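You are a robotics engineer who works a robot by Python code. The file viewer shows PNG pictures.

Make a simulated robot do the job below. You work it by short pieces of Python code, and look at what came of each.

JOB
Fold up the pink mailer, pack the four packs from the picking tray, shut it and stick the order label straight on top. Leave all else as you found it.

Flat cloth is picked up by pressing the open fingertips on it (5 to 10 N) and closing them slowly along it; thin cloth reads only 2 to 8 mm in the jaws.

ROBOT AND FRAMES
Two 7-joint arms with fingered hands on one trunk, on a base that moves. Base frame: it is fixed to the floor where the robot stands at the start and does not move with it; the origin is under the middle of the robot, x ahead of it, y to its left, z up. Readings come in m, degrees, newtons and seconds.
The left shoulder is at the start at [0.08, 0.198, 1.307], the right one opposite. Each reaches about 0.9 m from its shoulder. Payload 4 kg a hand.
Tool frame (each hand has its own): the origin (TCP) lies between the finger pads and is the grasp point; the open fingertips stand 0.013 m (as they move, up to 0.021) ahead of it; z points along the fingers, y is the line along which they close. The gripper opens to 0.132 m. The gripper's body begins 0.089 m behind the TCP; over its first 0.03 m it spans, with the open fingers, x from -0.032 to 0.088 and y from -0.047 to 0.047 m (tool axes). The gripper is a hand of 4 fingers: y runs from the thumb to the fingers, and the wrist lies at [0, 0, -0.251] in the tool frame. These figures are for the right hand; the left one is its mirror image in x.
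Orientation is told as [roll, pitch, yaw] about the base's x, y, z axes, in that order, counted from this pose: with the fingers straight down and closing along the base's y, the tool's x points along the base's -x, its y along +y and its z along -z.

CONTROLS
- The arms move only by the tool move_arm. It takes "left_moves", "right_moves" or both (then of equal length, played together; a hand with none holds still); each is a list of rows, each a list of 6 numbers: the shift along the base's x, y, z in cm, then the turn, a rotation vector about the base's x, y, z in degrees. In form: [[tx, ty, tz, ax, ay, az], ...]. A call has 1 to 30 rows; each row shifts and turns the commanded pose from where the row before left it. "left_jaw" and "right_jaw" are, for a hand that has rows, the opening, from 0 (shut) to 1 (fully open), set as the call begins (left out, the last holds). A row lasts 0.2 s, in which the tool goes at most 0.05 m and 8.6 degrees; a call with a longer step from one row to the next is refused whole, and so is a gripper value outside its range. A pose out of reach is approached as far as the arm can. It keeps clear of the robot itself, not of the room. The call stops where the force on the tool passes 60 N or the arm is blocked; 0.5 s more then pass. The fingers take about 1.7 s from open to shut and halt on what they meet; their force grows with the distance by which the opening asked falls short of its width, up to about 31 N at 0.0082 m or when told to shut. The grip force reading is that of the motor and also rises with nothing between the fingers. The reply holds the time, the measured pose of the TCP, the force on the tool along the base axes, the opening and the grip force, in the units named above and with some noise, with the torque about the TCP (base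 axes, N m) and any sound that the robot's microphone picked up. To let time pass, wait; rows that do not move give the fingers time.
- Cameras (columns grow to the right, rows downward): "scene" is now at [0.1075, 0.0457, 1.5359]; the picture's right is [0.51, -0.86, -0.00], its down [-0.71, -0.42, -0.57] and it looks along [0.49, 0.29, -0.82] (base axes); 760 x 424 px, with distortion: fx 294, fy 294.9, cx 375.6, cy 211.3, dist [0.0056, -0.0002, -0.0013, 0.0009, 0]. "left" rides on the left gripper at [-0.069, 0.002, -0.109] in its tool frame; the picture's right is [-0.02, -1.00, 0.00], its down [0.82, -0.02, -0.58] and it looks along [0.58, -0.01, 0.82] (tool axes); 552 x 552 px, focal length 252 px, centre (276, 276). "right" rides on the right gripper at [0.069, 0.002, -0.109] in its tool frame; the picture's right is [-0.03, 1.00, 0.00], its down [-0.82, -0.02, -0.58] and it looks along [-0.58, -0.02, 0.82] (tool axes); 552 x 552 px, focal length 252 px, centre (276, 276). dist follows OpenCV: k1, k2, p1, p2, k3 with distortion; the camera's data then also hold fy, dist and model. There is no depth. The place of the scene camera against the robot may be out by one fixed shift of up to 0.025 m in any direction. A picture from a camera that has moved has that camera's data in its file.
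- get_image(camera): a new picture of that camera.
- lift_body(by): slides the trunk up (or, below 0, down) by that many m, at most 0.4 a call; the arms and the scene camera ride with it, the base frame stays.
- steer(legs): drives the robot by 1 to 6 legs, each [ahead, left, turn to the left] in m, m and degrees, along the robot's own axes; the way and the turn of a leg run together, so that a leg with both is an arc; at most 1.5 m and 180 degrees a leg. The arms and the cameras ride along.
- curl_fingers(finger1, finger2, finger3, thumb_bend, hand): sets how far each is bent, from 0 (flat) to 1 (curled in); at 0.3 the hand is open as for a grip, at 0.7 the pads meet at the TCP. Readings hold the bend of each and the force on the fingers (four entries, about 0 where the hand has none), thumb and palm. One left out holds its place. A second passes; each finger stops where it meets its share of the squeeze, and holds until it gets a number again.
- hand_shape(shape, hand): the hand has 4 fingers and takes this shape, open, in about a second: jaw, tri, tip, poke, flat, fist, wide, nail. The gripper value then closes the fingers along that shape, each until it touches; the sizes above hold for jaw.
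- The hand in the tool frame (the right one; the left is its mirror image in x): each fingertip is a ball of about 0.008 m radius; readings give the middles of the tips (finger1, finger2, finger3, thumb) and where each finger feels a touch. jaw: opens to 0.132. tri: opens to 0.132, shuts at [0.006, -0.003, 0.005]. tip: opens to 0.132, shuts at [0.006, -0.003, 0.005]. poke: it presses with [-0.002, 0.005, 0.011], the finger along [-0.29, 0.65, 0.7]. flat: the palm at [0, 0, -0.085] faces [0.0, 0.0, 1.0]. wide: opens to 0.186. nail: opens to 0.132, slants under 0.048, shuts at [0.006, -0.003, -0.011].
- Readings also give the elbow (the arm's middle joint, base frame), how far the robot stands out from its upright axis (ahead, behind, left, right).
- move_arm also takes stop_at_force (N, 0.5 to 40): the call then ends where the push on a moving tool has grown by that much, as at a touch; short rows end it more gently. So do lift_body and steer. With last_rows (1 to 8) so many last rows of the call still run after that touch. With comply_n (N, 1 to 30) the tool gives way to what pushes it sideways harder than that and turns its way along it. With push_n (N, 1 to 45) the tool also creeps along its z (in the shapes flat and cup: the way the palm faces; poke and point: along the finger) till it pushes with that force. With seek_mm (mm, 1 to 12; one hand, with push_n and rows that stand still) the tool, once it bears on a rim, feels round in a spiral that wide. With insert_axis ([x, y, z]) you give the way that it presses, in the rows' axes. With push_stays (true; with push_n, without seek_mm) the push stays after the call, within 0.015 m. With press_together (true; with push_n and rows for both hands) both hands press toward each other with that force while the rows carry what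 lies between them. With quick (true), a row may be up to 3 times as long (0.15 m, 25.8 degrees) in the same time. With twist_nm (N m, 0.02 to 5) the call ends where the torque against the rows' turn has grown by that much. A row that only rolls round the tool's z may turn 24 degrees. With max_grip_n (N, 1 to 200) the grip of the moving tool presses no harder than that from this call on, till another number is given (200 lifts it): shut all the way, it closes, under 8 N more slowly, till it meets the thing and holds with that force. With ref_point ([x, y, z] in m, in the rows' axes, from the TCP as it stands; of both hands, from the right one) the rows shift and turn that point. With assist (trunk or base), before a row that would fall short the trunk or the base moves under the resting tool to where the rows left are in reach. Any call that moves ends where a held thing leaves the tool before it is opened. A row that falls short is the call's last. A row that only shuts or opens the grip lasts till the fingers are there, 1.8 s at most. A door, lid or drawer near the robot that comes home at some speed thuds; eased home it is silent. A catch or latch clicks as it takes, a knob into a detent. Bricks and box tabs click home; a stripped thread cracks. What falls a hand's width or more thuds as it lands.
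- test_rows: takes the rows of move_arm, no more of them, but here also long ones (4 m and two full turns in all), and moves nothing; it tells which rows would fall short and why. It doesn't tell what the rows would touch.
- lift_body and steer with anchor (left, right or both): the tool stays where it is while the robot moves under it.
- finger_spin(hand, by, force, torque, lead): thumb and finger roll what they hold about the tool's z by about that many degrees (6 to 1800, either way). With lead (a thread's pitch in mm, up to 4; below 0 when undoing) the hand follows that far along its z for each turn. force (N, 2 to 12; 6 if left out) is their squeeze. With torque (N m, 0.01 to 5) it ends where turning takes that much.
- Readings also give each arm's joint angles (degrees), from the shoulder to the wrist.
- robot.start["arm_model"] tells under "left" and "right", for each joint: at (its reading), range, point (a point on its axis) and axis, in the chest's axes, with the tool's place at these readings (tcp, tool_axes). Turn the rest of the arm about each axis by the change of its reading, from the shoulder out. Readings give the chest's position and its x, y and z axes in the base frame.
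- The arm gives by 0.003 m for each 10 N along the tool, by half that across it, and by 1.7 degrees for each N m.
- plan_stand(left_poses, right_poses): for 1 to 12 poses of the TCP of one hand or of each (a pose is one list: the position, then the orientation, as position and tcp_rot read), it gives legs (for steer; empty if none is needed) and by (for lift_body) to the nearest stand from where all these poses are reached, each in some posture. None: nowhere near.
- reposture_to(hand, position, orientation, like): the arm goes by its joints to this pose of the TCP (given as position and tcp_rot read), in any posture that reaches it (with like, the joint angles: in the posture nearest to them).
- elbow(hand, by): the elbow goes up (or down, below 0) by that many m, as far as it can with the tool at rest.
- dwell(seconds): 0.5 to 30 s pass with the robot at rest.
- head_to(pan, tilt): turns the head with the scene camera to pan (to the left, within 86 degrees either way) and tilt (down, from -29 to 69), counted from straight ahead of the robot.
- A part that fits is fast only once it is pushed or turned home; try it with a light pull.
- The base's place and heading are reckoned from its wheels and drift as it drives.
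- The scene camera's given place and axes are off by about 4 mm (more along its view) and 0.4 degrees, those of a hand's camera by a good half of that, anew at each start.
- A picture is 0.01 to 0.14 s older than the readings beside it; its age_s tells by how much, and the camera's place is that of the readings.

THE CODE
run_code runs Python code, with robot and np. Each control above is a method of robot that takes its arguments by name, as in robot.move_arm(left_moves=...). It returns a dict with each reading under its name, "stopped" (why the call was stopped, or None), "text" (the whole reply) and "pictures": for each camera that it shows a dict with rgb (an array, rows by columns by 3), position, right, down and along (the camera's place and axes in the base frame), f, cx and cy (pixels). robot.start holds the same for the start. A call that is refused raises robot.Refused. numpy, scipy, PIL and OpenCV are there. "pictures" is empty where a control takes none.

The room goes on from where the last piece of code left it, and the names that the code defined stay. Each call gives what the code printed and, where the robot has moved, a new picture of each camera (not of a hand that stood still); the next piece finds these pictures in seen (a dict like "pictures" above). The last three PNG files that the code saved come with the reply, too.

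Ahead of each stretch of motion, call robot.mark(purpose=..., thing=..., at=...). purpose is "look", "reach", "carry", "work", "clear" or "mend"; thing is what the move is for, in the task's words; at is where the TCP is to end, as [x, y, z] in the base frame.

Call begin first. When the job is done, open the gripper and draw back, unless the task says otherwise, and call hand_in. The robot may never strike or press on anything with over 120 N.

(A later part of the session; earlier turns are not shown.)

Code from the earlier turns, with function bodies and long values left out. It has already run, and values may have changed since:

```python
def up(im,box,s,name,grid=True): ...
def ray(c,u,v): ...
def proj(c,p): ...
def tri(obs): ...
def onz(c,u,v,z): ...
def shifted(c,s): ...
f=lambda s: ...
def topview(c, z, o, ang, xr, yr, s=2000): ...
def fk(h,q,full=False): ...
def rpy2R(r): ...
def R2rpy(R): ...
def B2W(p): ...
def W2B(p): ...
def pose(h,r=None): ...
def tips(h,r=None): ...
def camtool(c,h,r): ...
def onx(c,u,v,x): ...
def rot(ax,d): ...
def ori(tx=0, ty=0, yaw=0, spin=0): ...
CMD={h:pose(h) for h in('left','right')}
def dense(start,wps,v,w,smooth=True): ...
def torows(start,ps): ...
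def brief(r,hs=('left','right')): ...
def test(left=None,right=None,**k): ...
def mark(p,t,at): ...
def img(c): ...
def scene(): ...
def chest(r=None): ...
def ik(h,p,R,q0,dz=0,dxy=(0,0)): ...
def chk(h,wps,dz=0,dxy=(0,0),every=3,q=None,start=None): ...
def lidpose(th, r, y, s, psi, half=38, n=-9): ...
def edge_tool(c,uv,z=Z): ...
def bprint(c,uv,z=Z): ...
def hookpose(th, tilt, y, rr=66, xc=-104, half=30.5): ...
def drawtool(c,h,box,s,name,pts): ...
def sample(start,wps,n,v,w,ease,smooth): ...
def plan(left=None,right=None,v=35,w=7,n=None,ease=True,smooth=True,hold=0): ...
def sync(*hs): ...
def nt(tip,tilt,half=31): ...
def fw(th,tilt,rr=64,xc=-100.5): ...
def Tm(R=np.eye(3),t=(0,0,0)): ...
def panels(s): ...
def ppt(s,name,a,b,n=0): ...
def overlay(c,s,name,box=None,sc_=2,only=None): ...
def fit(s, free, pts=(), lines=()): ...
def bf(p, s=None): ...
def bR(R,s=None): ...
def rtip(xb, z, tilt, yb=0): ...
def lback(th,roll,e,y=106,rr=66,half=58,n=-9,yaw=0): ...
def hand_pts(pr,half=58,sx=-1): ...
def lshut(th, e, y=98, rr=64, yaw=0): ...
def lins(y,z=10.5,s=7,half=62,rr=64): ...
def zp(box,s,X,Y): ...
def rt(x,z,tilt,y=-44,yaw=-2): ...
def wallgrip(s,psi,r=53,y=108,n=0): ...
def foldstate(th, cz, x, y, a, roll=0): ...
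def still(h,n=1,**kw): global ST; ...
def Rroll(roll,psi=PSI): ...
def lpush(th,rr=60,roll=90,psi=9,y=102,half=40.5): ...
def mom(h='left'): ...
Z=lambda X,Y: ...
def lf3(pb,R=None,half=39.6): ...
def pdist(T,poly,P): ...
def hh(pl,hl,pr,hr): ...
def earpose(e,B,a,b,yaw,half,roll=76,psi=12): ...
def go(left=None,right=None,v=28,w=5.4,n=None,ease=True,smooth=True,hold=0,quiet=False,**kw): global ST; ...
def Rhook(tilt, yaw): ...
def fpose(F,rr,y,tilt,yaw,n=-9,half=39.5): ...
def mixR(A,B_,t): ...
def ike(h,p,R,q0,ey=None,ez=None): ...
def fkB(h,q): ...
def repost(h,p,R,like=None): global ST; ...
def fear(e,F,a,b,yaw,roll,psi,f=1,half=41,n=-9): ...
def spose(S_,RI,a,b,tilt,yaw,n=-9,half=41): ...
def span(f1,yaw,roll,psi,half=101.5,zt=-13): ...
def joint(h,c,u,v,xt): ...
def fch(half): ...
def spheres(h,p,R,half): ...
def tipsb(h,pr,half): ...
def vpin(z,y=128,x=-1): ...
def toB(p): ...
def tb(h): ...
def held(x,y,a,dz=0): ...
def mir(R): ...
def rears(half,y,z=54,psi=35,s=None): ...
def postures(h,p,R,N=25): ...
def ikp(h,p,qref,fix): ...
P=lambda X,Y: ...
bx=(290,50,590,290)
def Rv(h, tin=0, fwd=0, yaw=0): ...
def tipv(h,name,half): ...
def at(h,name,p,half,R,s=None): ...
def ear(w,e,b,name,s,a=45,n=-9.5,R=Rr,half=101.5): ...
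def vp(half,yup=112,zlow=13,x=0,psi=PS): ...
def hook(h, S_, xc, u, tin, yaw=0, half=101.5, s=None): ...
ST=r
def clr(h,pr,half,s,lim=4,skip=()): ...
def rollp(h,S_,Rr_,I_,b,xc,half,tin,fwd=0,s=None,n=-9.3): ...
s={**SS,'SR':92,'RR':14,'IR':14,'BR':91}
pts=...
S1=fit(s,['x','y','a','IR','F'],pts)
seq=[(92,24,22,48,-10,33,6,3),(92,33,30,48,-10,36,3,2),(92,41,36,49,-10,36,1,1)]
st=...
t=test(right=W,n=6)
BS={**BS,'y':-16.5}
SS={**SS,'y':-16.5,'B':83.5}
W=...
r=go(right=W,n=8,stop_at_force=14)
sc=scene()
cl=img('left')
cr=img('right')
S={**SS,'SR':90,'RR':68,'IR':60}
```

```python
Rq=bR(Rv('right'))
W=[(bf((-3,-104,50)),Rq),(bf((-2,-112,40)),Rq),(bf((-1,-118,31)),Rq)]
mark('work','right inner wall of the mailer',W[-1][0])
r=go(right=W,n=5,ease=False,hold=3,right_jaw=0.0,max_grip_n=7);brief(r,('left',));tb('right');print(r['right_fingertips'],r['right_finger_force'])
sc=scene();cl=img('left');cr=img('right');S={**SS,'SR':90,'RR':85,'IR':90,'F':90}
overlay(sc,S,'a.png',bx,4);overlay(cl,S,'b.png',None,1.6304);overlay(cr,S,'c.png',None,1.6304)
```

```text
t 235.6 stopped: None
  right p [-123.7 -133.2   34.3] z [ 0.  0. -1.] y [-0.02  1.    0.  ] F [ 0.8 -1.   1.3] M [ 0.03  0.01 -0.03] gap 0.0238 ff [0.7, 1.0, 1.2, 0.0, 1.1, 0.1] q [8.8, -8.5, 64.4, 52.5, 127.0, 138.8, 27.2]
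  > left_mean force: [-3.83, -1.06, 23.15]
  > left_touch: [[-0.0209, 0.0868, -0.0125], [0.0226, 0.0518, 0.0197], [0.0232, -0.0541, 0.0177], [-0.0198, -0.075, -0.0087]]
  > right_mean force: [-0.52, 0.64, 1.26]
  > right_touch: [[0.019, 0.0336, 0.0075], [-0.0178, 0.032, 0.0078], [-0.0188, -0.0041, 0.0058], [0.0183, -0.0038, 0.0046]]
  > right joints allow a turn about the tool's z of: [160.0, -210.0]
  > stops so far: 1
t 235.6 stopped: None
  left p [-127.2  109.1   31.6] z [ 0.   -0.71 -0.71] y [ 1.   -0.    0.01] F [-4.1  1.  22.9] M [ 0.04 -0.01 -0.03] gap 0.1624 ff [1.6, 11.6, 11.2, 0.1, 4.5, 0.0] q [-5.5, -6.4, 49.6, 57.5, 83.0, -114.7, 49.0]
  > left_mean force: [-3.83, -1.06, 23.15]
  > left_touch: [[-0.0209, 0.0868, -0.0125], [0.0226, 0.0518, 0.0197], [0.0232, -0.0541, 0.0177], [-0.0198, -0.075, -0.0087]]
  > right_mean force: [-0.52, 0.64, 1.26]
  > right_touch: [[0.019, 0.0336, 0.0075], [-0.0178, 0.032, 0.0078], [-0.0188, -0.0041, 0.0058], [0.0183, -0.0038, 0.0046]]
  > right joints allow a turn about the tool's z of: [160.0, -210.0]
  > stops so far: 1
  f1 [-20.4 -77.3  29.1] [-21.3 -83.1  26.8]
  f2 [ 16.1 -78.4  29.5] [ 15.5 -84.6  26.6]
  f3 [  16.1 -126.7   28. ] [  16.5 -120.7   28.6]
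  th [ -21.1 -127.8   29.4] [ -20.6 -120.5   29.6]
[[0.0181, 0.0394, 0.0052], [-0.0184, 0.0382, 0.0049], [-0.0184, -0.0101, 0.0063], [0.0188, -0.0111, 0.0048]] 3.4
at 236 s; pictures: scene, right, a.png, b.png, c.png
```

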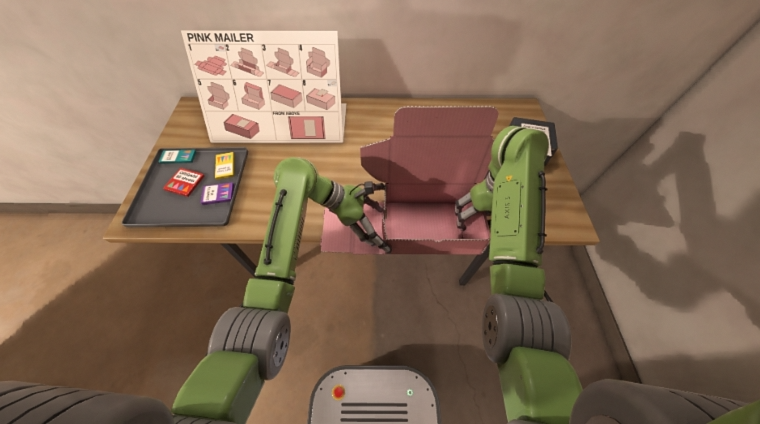

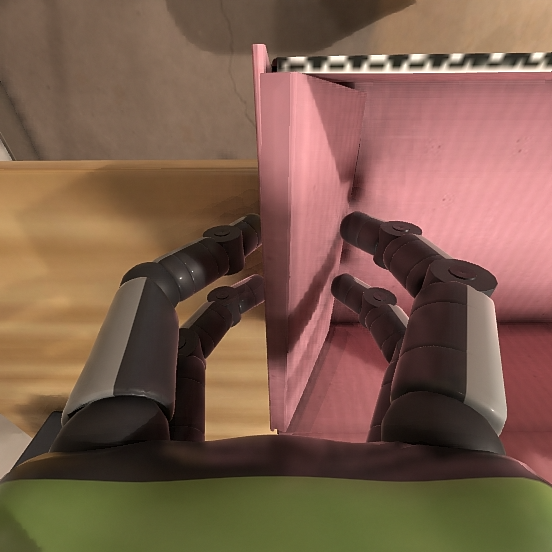

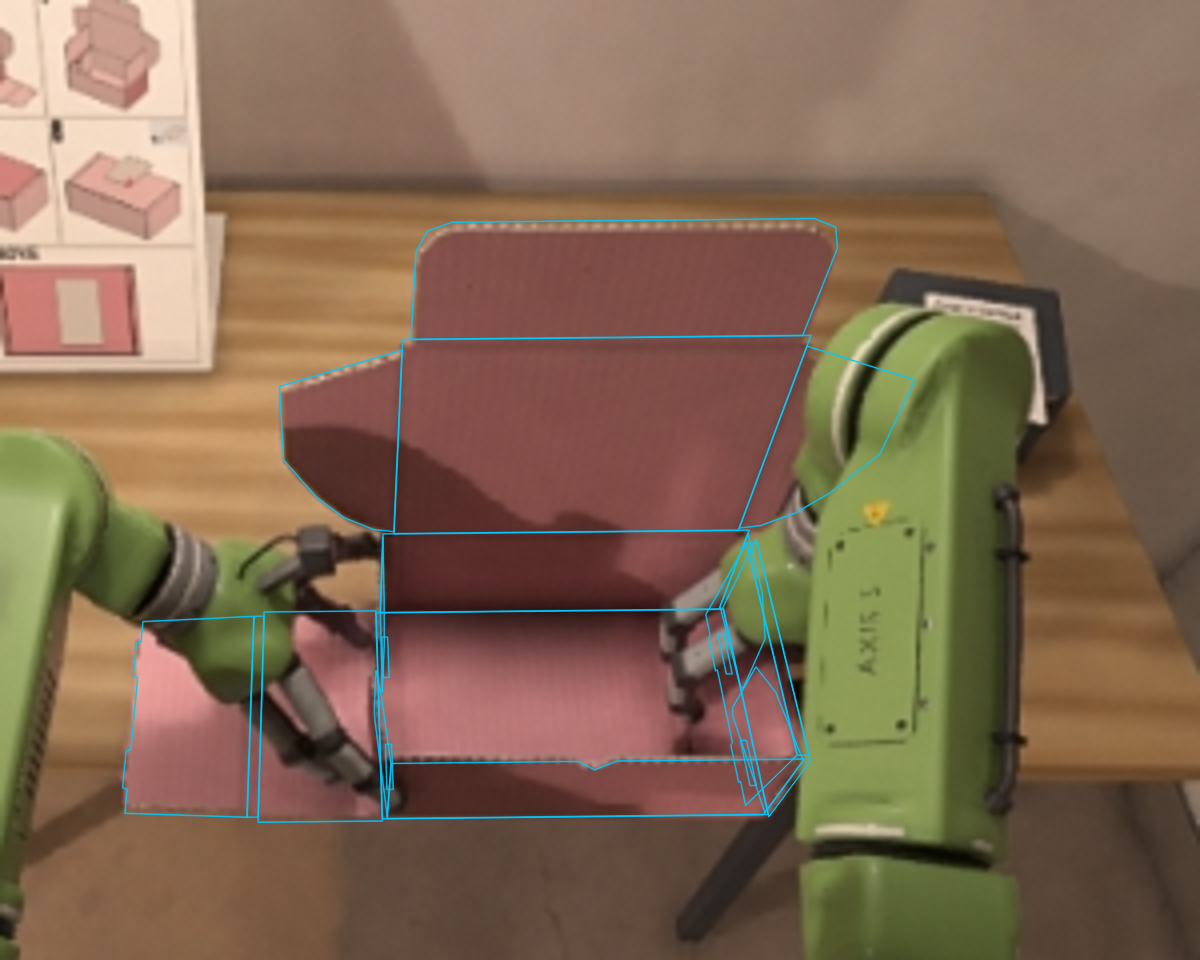

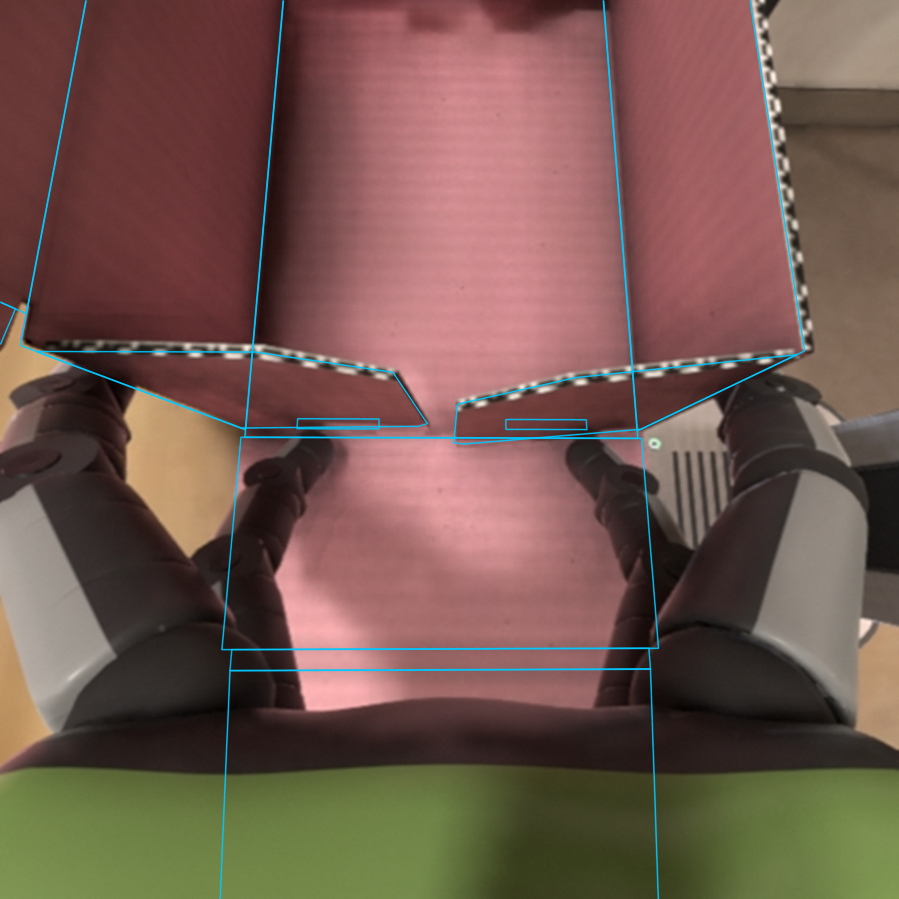

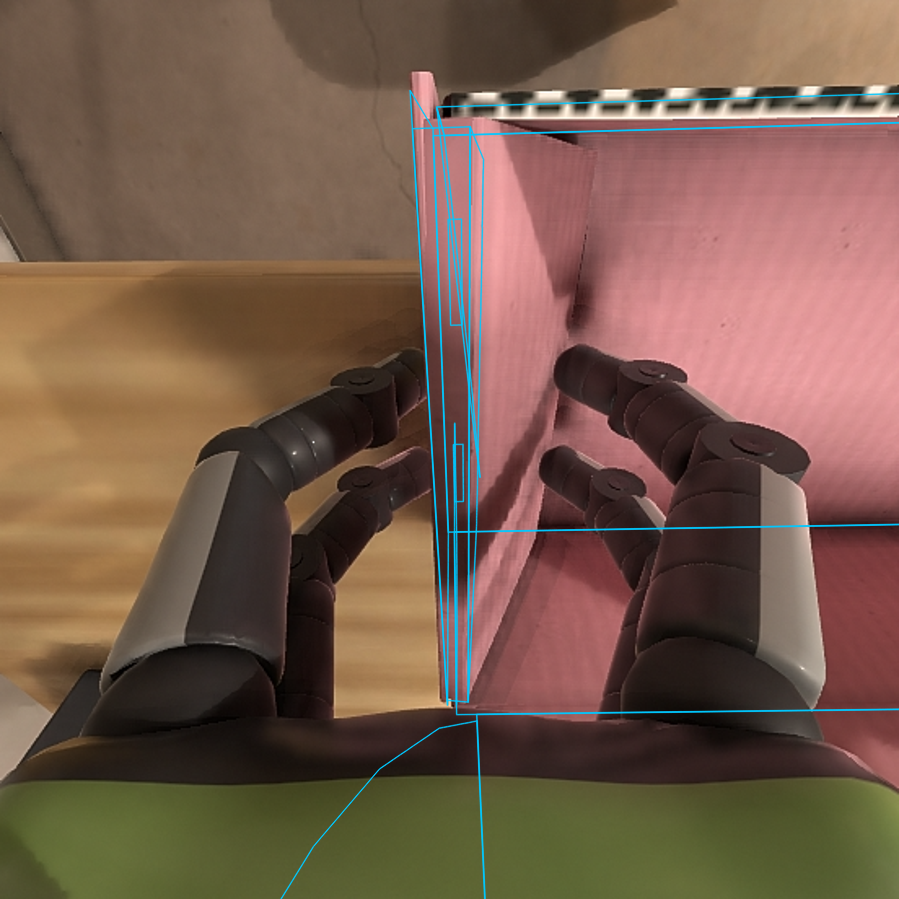

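```python
W=[(bf((-1,-119,28)),Rq)]
r=go(right=W,n=2,ease=False,hold=4,right_jaw=0.0,max_grip_n=25);brief(r,('left',));tb('right');print(r['right_fingertips'],r['right_finger_force'])
sc=scene();cl=img('left');cr=img('right');S={**SS,'SR':90,'RR':90,'IR':90,'F':90}
overlay(sc,S,'a.png',bx,4);overlay(cl,S,'b.png',None,1.6304);overlay(cr,S,'c.png',None,1.6304)
```

```text
t 237.0 stopped: None
  right p [-123.2 -140.7   29.7] z [ 0.   -0.01 -1.  ] y [-0.01  1.   -0.01] F [ -0.8 -14.2   0.7] M [-0.03  0.04  0.01] gap 0.0107 ff [12.5, 12.6, 20.3, 0.1, 19.5, 0.0] q [9.2, -8.0, 63.7, 52.4, 127.1, 137.9, 27.5]
  > left_mean force: [-5.01, 3.23, 23.11]
  > left_touch: [[-0.0213, 0.0857, -0.0127], [0.0234, 0.0517, 0.0186], [0.0225, -0.0542, 0.0186], [-0.0198, -0.0748, -0.008]]
  > right_mean force: [4.43, -13.44, 0.78]
  > right_touch: [[0.0183, 0.0127, 0.0012], [-0.018, 0.0126, 0.0017], [-0.0183, 0.0031, 0.0023], [0.0183, 0.0035, 0.0022]]
  > right joints allow a turn about the tool's z of: [160.0, -210.0]
  > stops so far: 1
t 237.0 stopped: None
  left p [-127.   109.5   31.5] z [ 0.   -0.7  -0.71] y [ 1.   -0.    0.01] F [-3.2  4.6 22.6] M [ 0.06 -0.04  0.06] gap 0.1625 ff [1.9, 11.9, 10.8, 0.0, 4.4, 0.0] q [-5.3, -6.4, 49.7, 57.5, 82.9, -114.9, 49.1]
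  > left_mean force: [-5.01, 3.23, 23.11]
  > left_touch: [[-0.0213, 0.0857, -0.0127], [0.0234, 0.0517, 0.0186], [0.0225, -0.0542, 0.0186], [-0.0198, -0.0748, -0.008]]
  > right_mean force: [4.43, -13.44, 0.78]
  > right_touch: [[0.0183, 0.0127, 0.0012], [-0.018, 0.0126, 0.0017], [-0.0183, 0.0031, 0.0023], [0.0183, 0.0035, 0.0022]]
  > right joints allow a turn about the tool's z of: [160.0, -210.0]
  > stops so far: 1
  f1 [ -19.9 -105.8   28.3] [ -20.2 -111.5   28.3]
  f2 [  15.8 -106.6   29.1] [  16.1 -111.6   28. ]
  f3 [  16.1 -125.1   28.1] [  16.4 -121.1   27.4]
  th [ -19.9 -124.9   27.8] [ -20.2 -120.7   27.4]
[[0.018, 0.0184, 0.0012], [-0.0177, 0.0176, 0.0005], [-0.018, -0.0009, 0.0017], [0.018, -0.0007, 0.0018]] 25.4
at 237 s; pictures: scene, right, a.png, b.png, c.png
```

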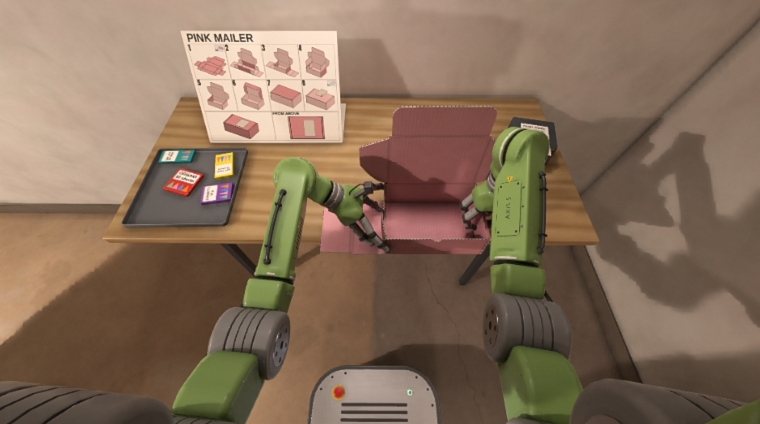

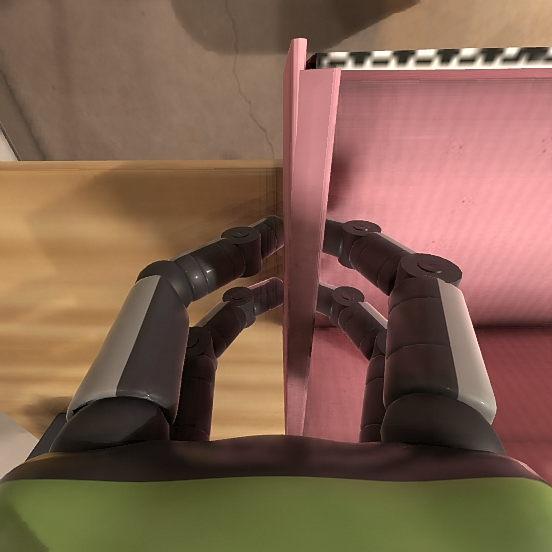

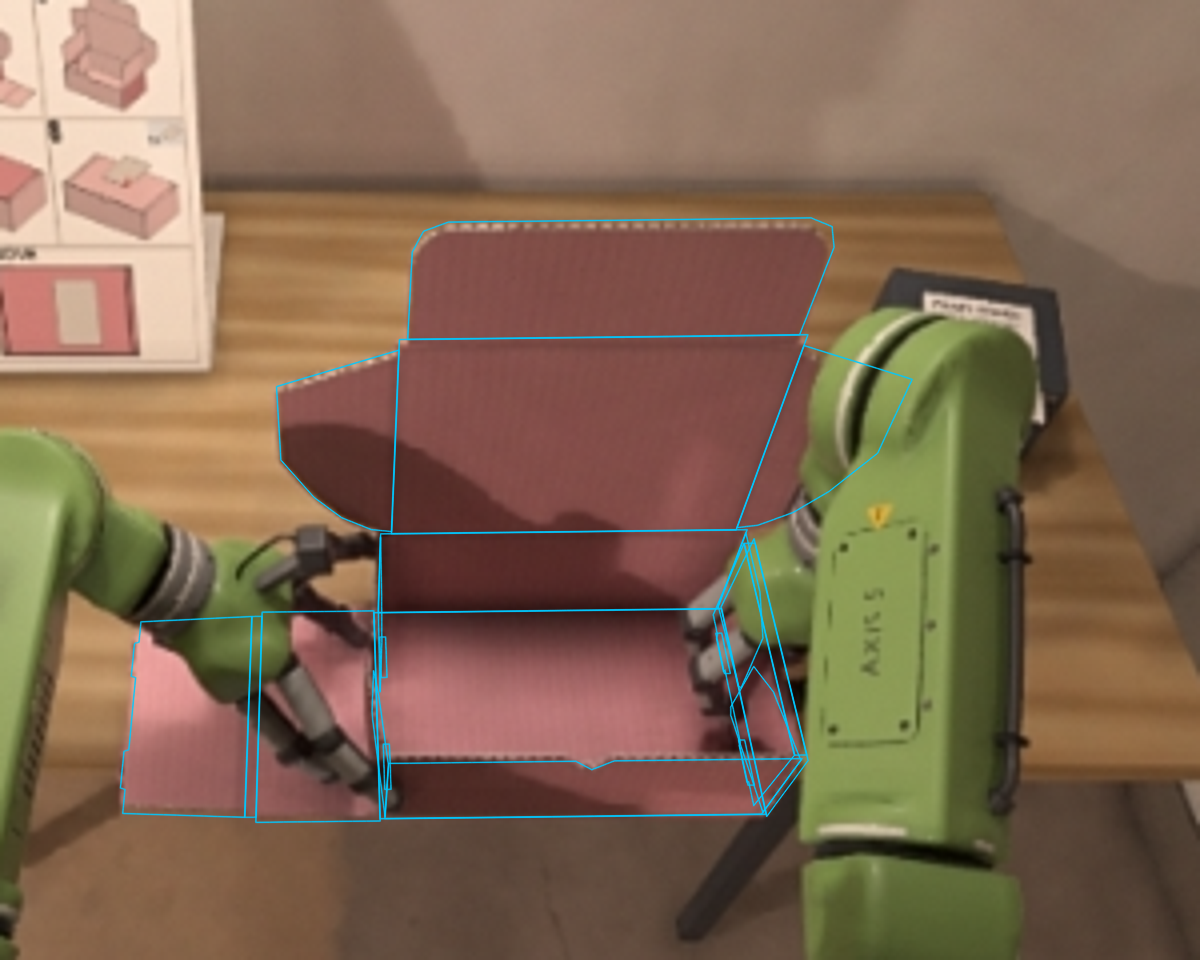

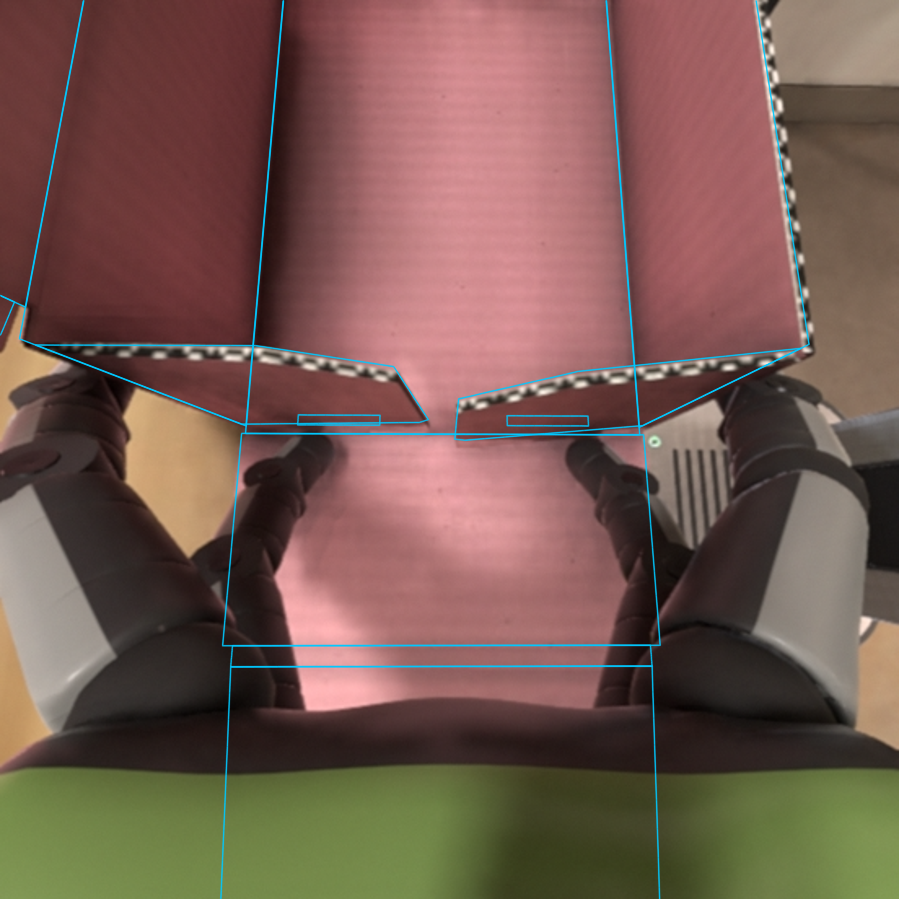

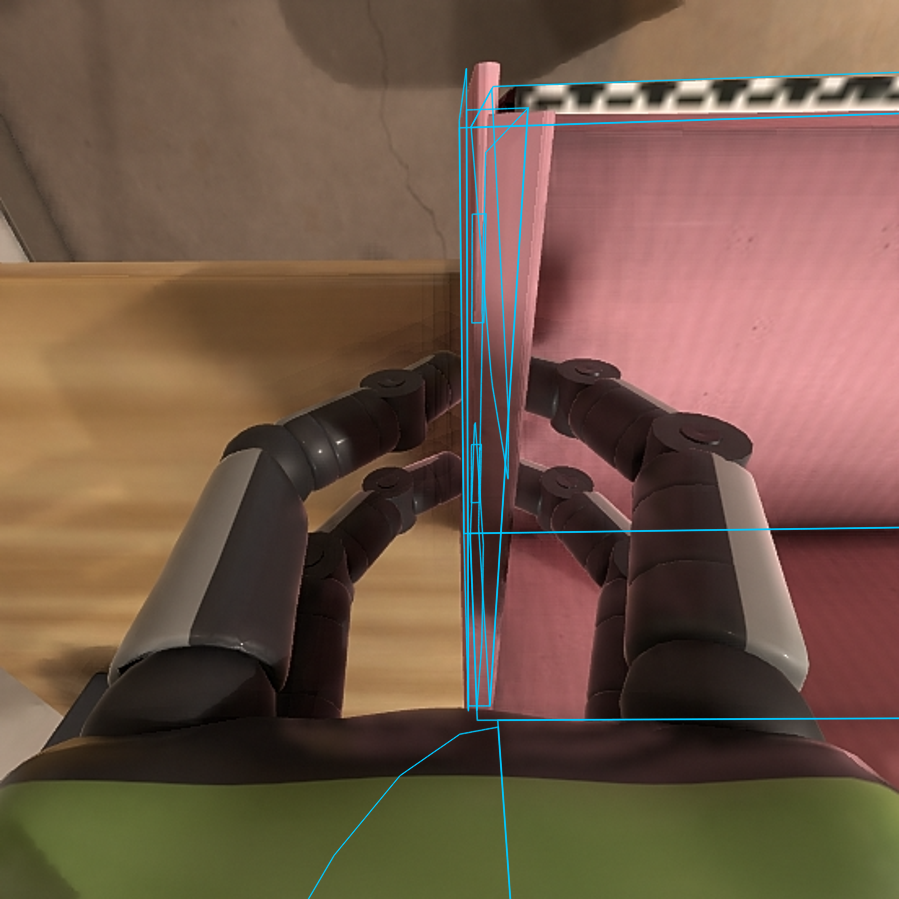

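```python
print([l for l in ST['text'].split('\n') if 'ound' in l or 'click' in l or 'heard' in l])
p,R=CMD['right']
r=go(right=[(p+[-1.5,-4,-9],R)],n=3,ease=False,hold=2);brief(r,('left',));tb('right');print(r['right_finger_force'])
cl=img('left');cr=img('right')
overlay(cr,S,'c.png',None,1.6304)
```

```text
[]
t 238.1 stopped: None
  right p [-122.  -140.7   28.7] z [ 0.01 -0.01 -1.  ] y [-0.01  1.   -0.01] F [ 0.3 -9.  14.7] M [0.11 0.06 0.02] gap 0.0107 ff [16.0, 16.1, 20.6, 0.0, 20.1, 0.1] q [9.5, -8.0, 63.0, 53.0, 127.8, 137.2, 27.8]
  > left_mean force: [-1.08, 1.07, 21.94]
  > left_touch: [[-0.0214, 0.0861, -0.0134], [0.0231, 0.0524, 0.0186], [0.024, -0.0529, 0.0183], [-0.0198, -0.076, -0.0096]]
  > right_mean force: [2.45, -8.22, 15.28]
  > right_touch: [[0.0183, 0.0141, 0.0], [-0.0185, 0.0132, 0.0012], [-0.0186, 0.004, 0.0025], [0.0188, 0.0054, 0.0018]]
  > right joints allow a turn about the tool's z of: [160.0, -210.0]
  > stops so far: 1
t 238.1 stopped: None
  left p [-127.4  109.6   31.5] z [ 0.   -0.71 -0.71] y [ 1.   -0.    0.01] F [-1.1  2.4 22.1] M [ 0.04  0.02 -0.01] gap 0.1624 ff [2.1, 10.8, 10.8, 0.0, 3.4, 0.0] q [-5.4, -6.2, 49.5, 57.3, 82.9, -114.7, 49.0]
  > left_mean force: [-1.08, 1.07, 21.94]
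  > left_touch: [[-0.0214, 0.0861, -0.0134], [0.0231, 0.0524, 0.0186], [0.024, -0.0529, 0.0183], [-0.0198, -0.076, -0.0096]]
  > right_mean force: [2.45, -8.22, 15.28]
  > right_touch: [[0.0183, 0.0141, 0.0], [-0.0185, 0.0132, 0.0012], [-0.0186, 0.004, 0.0025], [0.0188, 0.0054, 0.0018]]
  > right joints allow a turn about the tool's z of: [160.0, -210.0]
  > stops so far: 1
  f1 [ -18.5 -105.1   27.2] [ -19.  -110.    28.4]
  f2 [  17.  -106.7   28.3] [  17.8 -111.1   27.6]
  f3 [  17.2 -125.2   27.2] [  17.9 -120.3   26.4]
  th [ -19.7 -123.8   26.8] [ -19.5 -118.8   26.7]
24.7
at 238 s; pictures: scene, c.png
```

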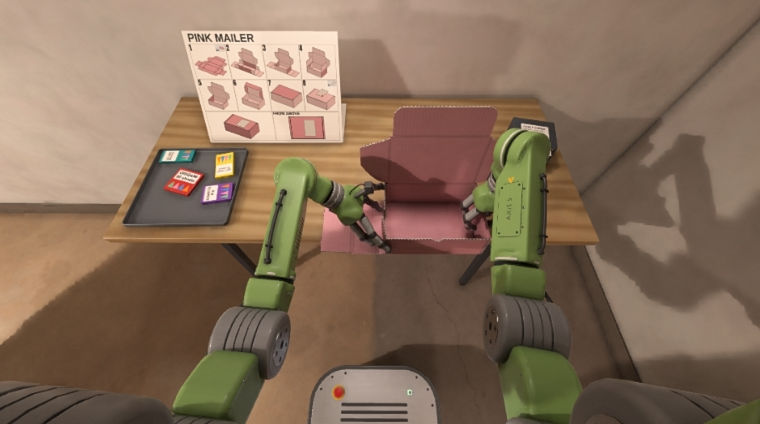

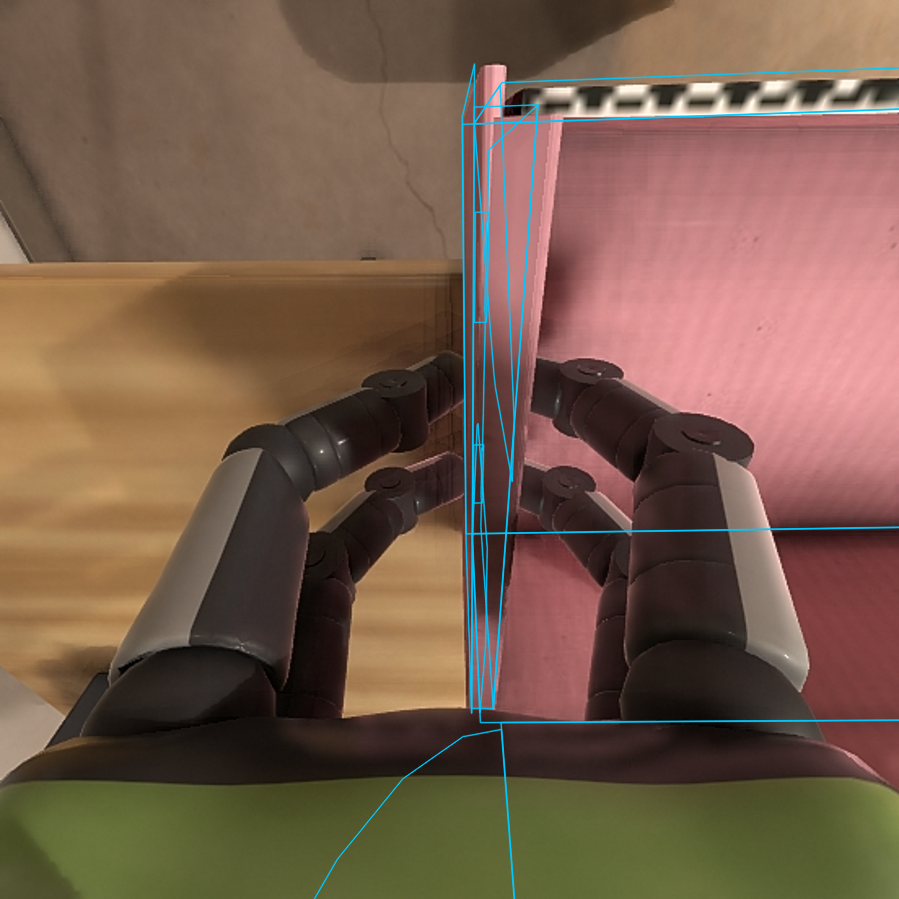

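```python
print([k for k in ST if k not in robot.start],ST['text'][-700:])
sc=scene()
up(sc['rgb'],(440,170,520,270),10,'a.png',False)
up(cr['rgb'],(250,20,400,200),6,'b.png',False)
up(cr['rgb'],(250,260,400,450),6,'c.png',False)
```

```text
['left_mean force', 'left_touch', 'right_mean force', 'right_touch', "right joints allow a turn about the tool's z of", 'stops so far'] ps: [[0.0178, 0.0191, 0.0012], [-0.0177, 0.0176, 0.0005], [-0.018, -0.0009, 0.0017], [0.0189, 0.0004, 0.0017]]
right_touch: [[0.0183, 0.0141, 0.0], [-0.0185, 0.0132, 0.0012], [-0.0186, 0.004, 0.0025], [0.0188, 0.0054, 0.0018]]
right_joint angles: [9.5, -8.0, 63.0, 53.0, 127.8, 137.2, 27.8]
right_elbow: [0.0975, 0.1627, 1.0171]
right joints allow a turn about the tool's z of: [160.0, -210.0]
trunk travel left (down, up): [-0.659, 0.181]
robot x, y, heading: [-0.1766, 0.301, 19.0]
stands out: [0.611, 0.275, 0.275, 0.328]
chest position: [-0.1779, 0.3002, 1.2537]
chest axes: [[0.9448, 0.3278, 0.0018], [-0.3278, 0.9448, 0.0005], [-0.0015, -0.001, 1.0]]
head pan, tilt: [0.1, 58.1]
stops so far: 1
at 238 s; pictures: a.png, b.png, c.png
```

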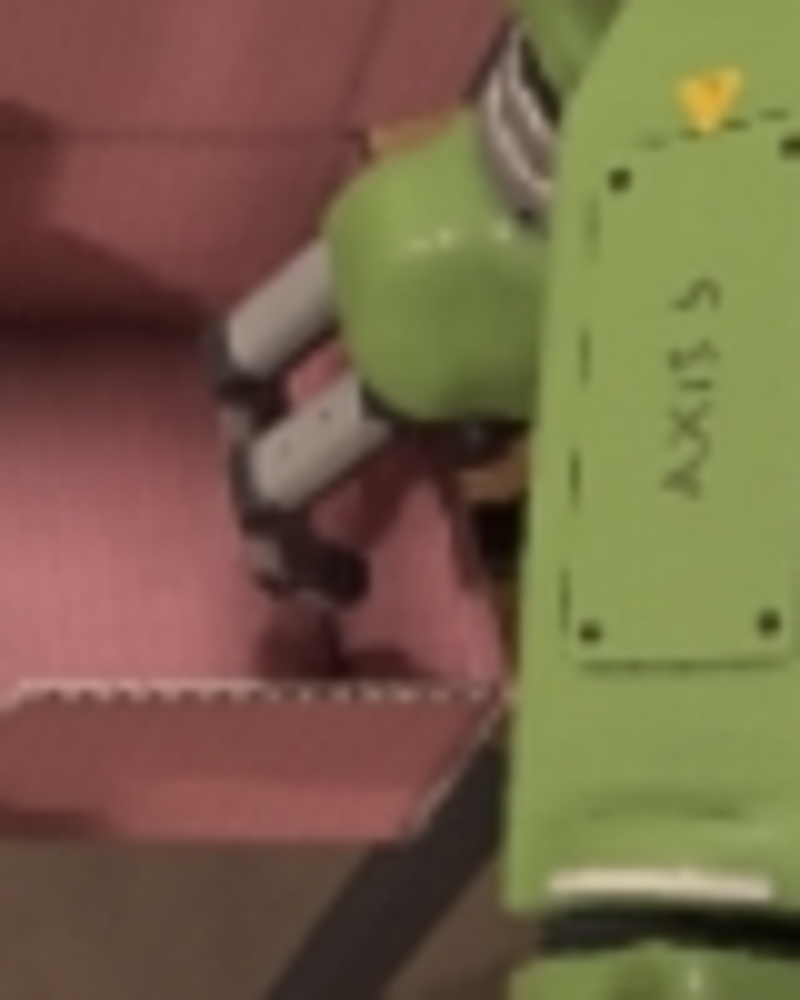

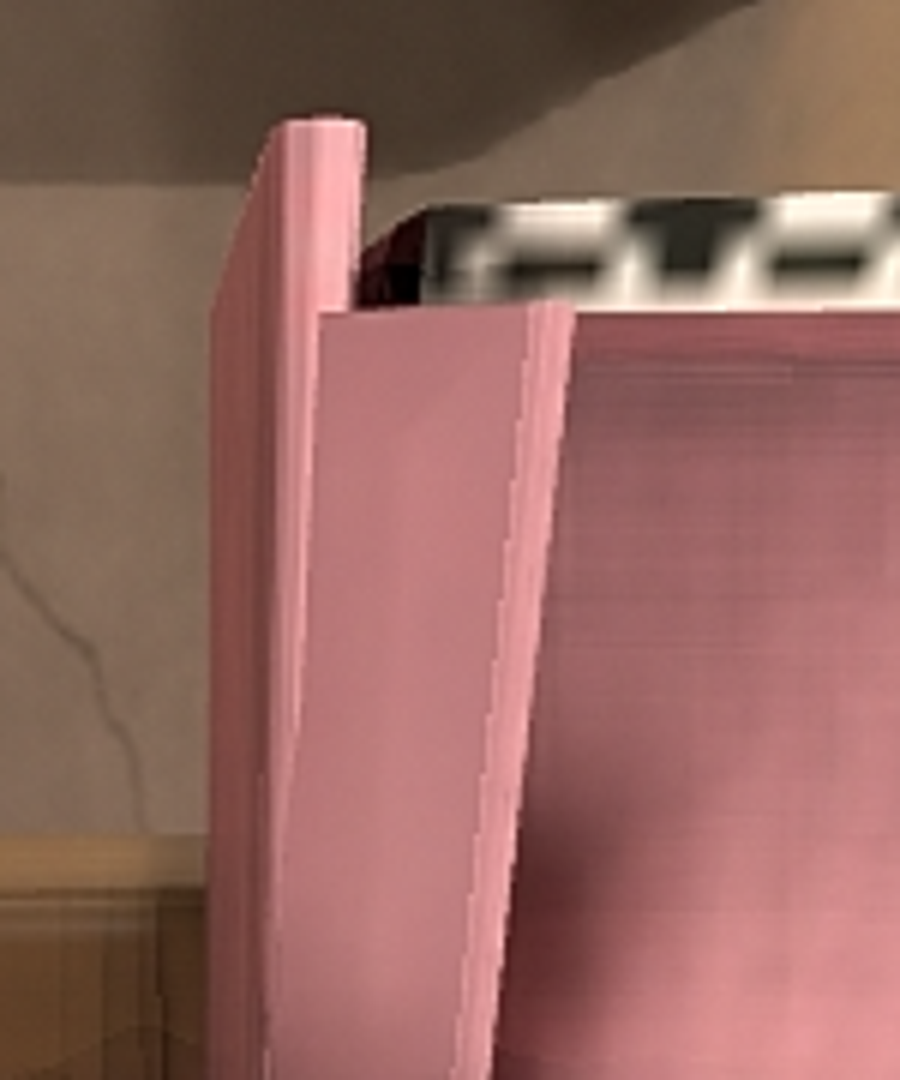

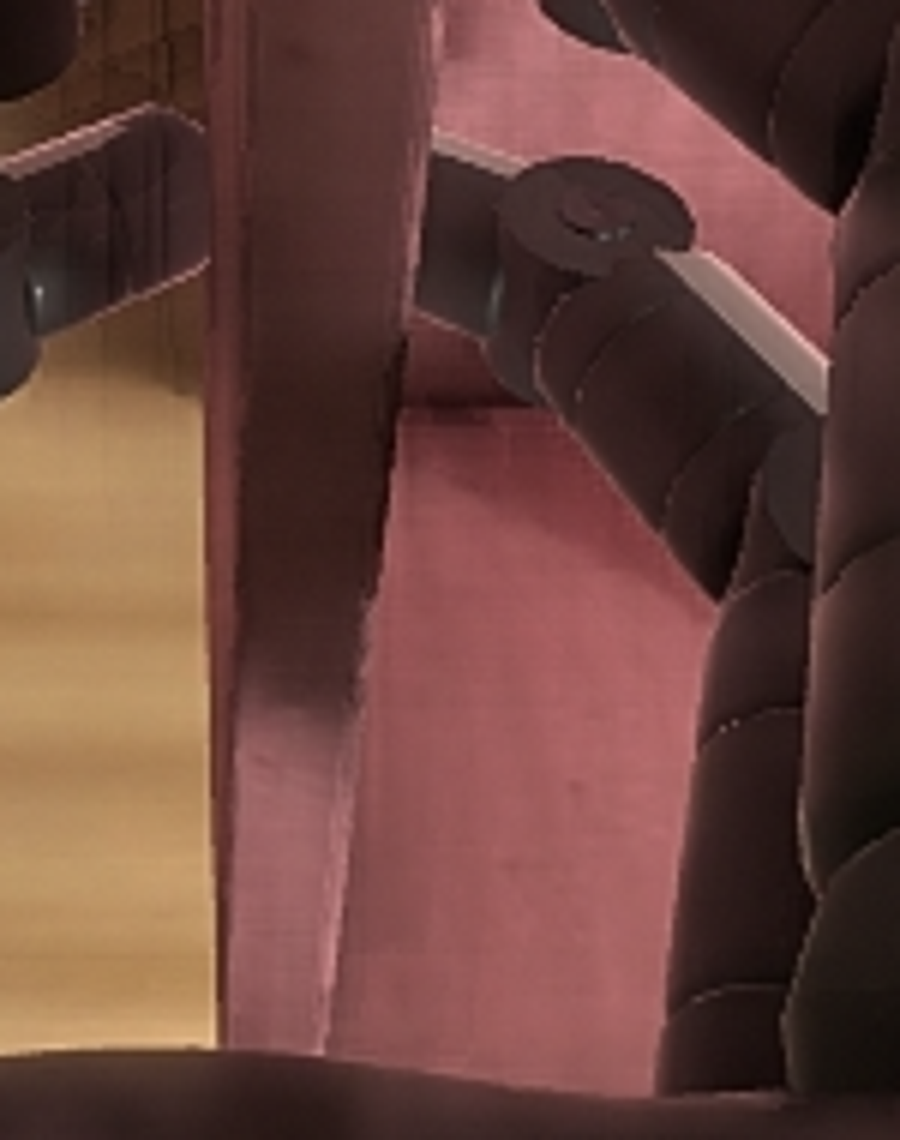

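```python
r=robot.curl_fingers(finger1=0.18,hand='left');ST=r;brief(r);tb('left');tb('right');print(r['left_bend'])
sc=scene();cl=img('left');cr=img('right');S={**S,'B':89}
overlay(cl,S,'b.png',None,1.6304);overlay(cr,S,'c.png',None,1.6304)
```

```text
t 239.0 stopped: None
  left p [-127.3  109.9   31.7] z [ 0.01 -0.71 -0.7 ] y [1.   0.   0.01] F [-2.2  3.8 21.7] M [-0.08 -0.16  0.14] gap 0.163 ff [3.5, 11.6, 9.1, 0.1, 3.4, 0.0] q [-5.3, -6.5, 49.6, 57.6, 82.8, -114.5, 48.9]
  right p [-122.  -140.7   28.7] z [ 0.01 -0.01 -1.  ] y [-0.01  1.   -0.01] F [ 0.5 -8.5 14.5] M [ 0.1   0.08 -0.02] gap 0.0107 ff [15.8, 16.1, 20.5, 0.1, 19.9, 0.0] q [9.5, -7.9, 63.0, 53.0, 127.8, 137.2, 27.8]
  > left_mean force: [-2.5, 2.5, 21.81]
  > left_touch: [[-0.022, 0.0855, -0.0119], [0.022, 0.0526, 0.0188], [0.0232, -0.053, 0.0176], [-0.0198, -0.0752, -0.0089]]
  > right_mean force: [3.46, -7.74, 14.87]
  > right_touch: [[0.0185, 0.0147, 0.0013], [-0.0179, 0.0132, 0.001], [-0.0178, 0.0039, 0.0017], [0.0192, 0.0053, 0.0017]]
  > stops so far: 1
  f1 [ 91.7 117.4  49.4] [ 82.6 118.5  56.5]
  f2 [ 45.9 130.7  11. ] [ 50.3 128.    3.4]
  f3 [-51.1 133.2  11.5] [-55.2 130.9   2.3]
  th [-86.  115.2  43.3] [-78.  119.7  51.3]
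  f1 [ -18.5 -105.1   27.2] [ -19.2 -109.5   27.1]
  f2 [  17.  -106.6   28.3] [  17.2 -111.    27.8]
  f3 [  17.2 -125.1   27.2] [  17.  -120.3   27.2]
  th [ -19.7 -123.8   26.8] [ -20.  -118.9   26.8]
[0.1, 0.44, 0.44, 0.31]
at 239 s; pictures: scene, b.png, c.png
```

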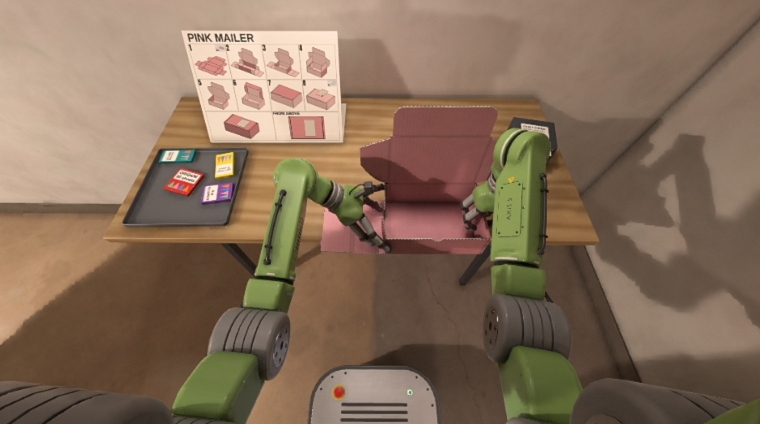

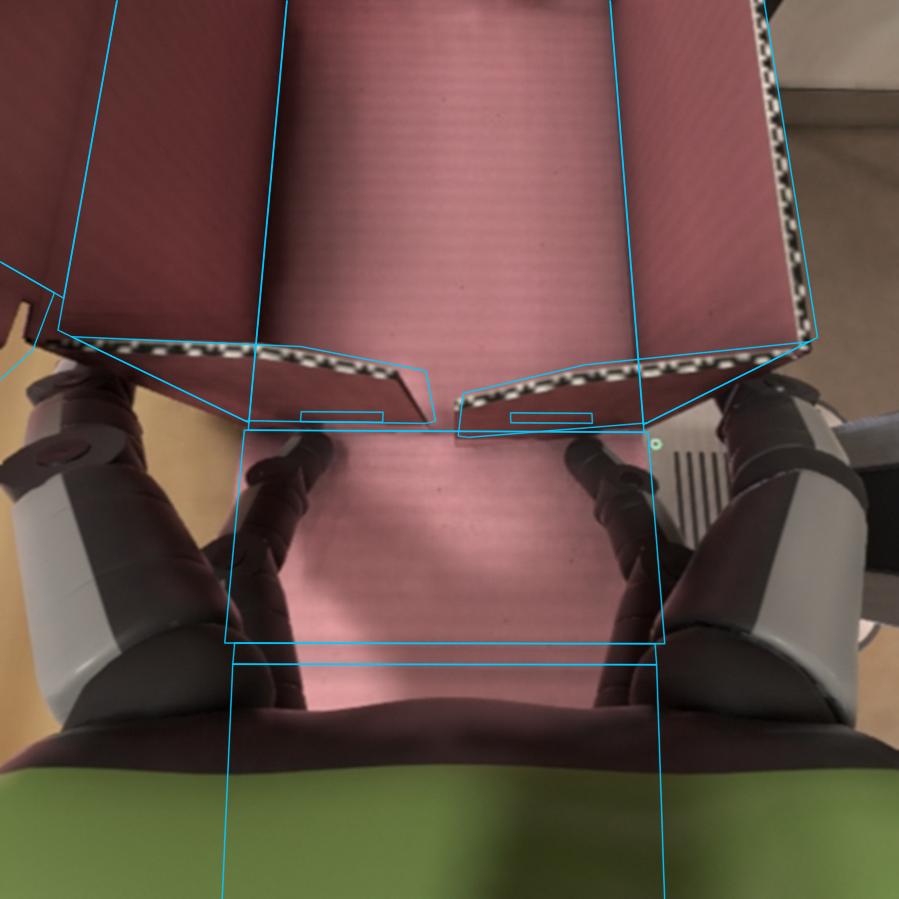

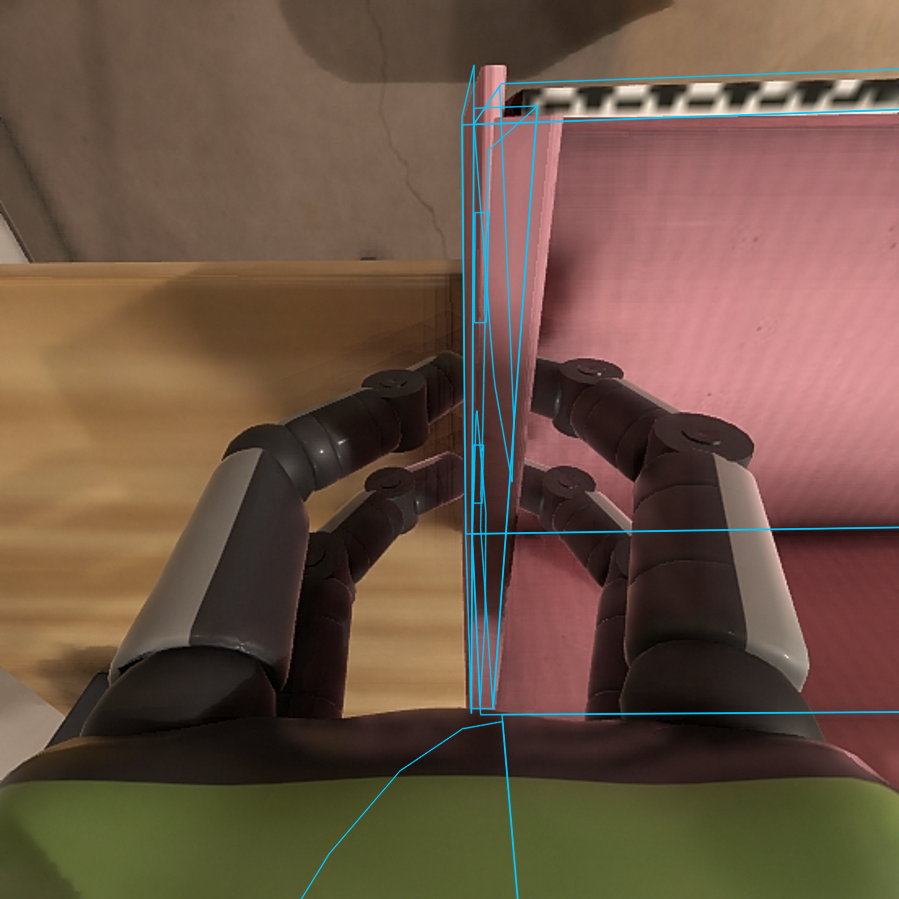

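```python
p,R=CMD['right'];print(p,pose('right')[0])
r=go(right=[(p+[0,-2,10],R)],n=2,ease=False,hold=4,right_jaw=0.0,max_grip_n=10);brief(r,('left',));tb('left');tb('right');print(r['right_finger_force'],r['left_bend'])
cl=img('left');cr=img('right')
overlay(cl,S,'b.png',None,1.6304);overlay(cr,S,'c.png',None,1.6304)
```

```text
[-123.8384 -139.5024   19.    ] [-122.045  -140.7056   28.7   ]
t 240.7 stopped: None
  right p [-123.8 -142.1   30.9] z [ 0.   -0.01 -1.  ] y [-0.01  1.   -0.01] F [ 1.9 -5.5 -0.9] M [ 0.03  0.01 -0.03] gap 0.0102 ff [2.4, 2.2, 5.8, 0.0, 3.9, 0.0] q [9.7, -8.1, 63.7, 52.5, 127.1, 138.1, 27.0]
  > left_mean force: [-5.08, 2.42, 23.28]
  > left_touch: [[-0.0221, 0.0856, -0.0118], [0.0227, 0.0526, 0.0193], [0.0228, -0.0537, 0.0185], [-0.0197, -0.0751, -0.009]]
  > right_mean force: [2.97, -4.51, -0.08]
  > right_touch: [[0.0188, 0.0148, 0.0016], [-0.0182, 0.0148, 0.0028], [-0.018, 0.0041, 0.0022], [0.0184, 0.0057, 0.0016]]
  > right joints allow a turn about the tool's z of: [160.0, -210.0]
  > stops so far: 1
t 240.7 stopped: None
  left p [-127.4  109.3   31.9] z [ 0.01 -0.71 -0.7 ] y [ 1.   -0.    0.01] F [-4.1  4.1 23.2] M [ 0.02 -0.13  0.09] gap 0.1626 ff [3.1, 11.9, 9.8, 0.0, 4.6, 0.0] q [-5.3, -6.6, 49.7, 57.7, 82.9, -114.6, 48.8]
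  > left_mean force: [-5.08, 2.42, 23.28]
  > left_touch: [[-0.0221, 0.0856, -0.0118], [0.0227, 0.0526, 0.0193], [0.0228, -0.0537, 0.0185], [-0.0197, -0.0751, -0.009]]
  > right_mean force: [2.97, -4.51, -0.08]
  > right_touch: [[0.0188, 0.0148, 0.0016], [-0.0182, 0.0148, 0.0028], [-0.018, 0.0041, 0.0022], [0.0184, 0.0057, 0.0016]]
  > right joints allow a turn about the tool's z of: [160.0, -210.0]
  > stops so far: 1
  f1 [ 90.8 116.   49.6] [ 82.6 117.3  56.7]
  f2 [ 45.8 129.8  11.2] [ 50.2 127.3   2.7]
  f3 [-52.3 132.6  11.9] [-56.  129.6   2.2]
  th [-86.2 115.1  43.5] [-78.1 119.6  51.5]
  f1 [ -20.9 -104.7   28.6] [ -21.4 -110.8   29.2]
  f2 [  15.4 -104.7   27.9] [  15.7 -110.8   28. ]
  f3 [  15.4 -125.4   28.2] [  15.4 -121.5   28.7]
  th [ -21.5 -125.2   29.2] [ -21.  -119.9   29.2]
10.5 [0.1, 0.45, 0.44, 0.31]
at 241 s; pictures: scene, b.png, c.png
```

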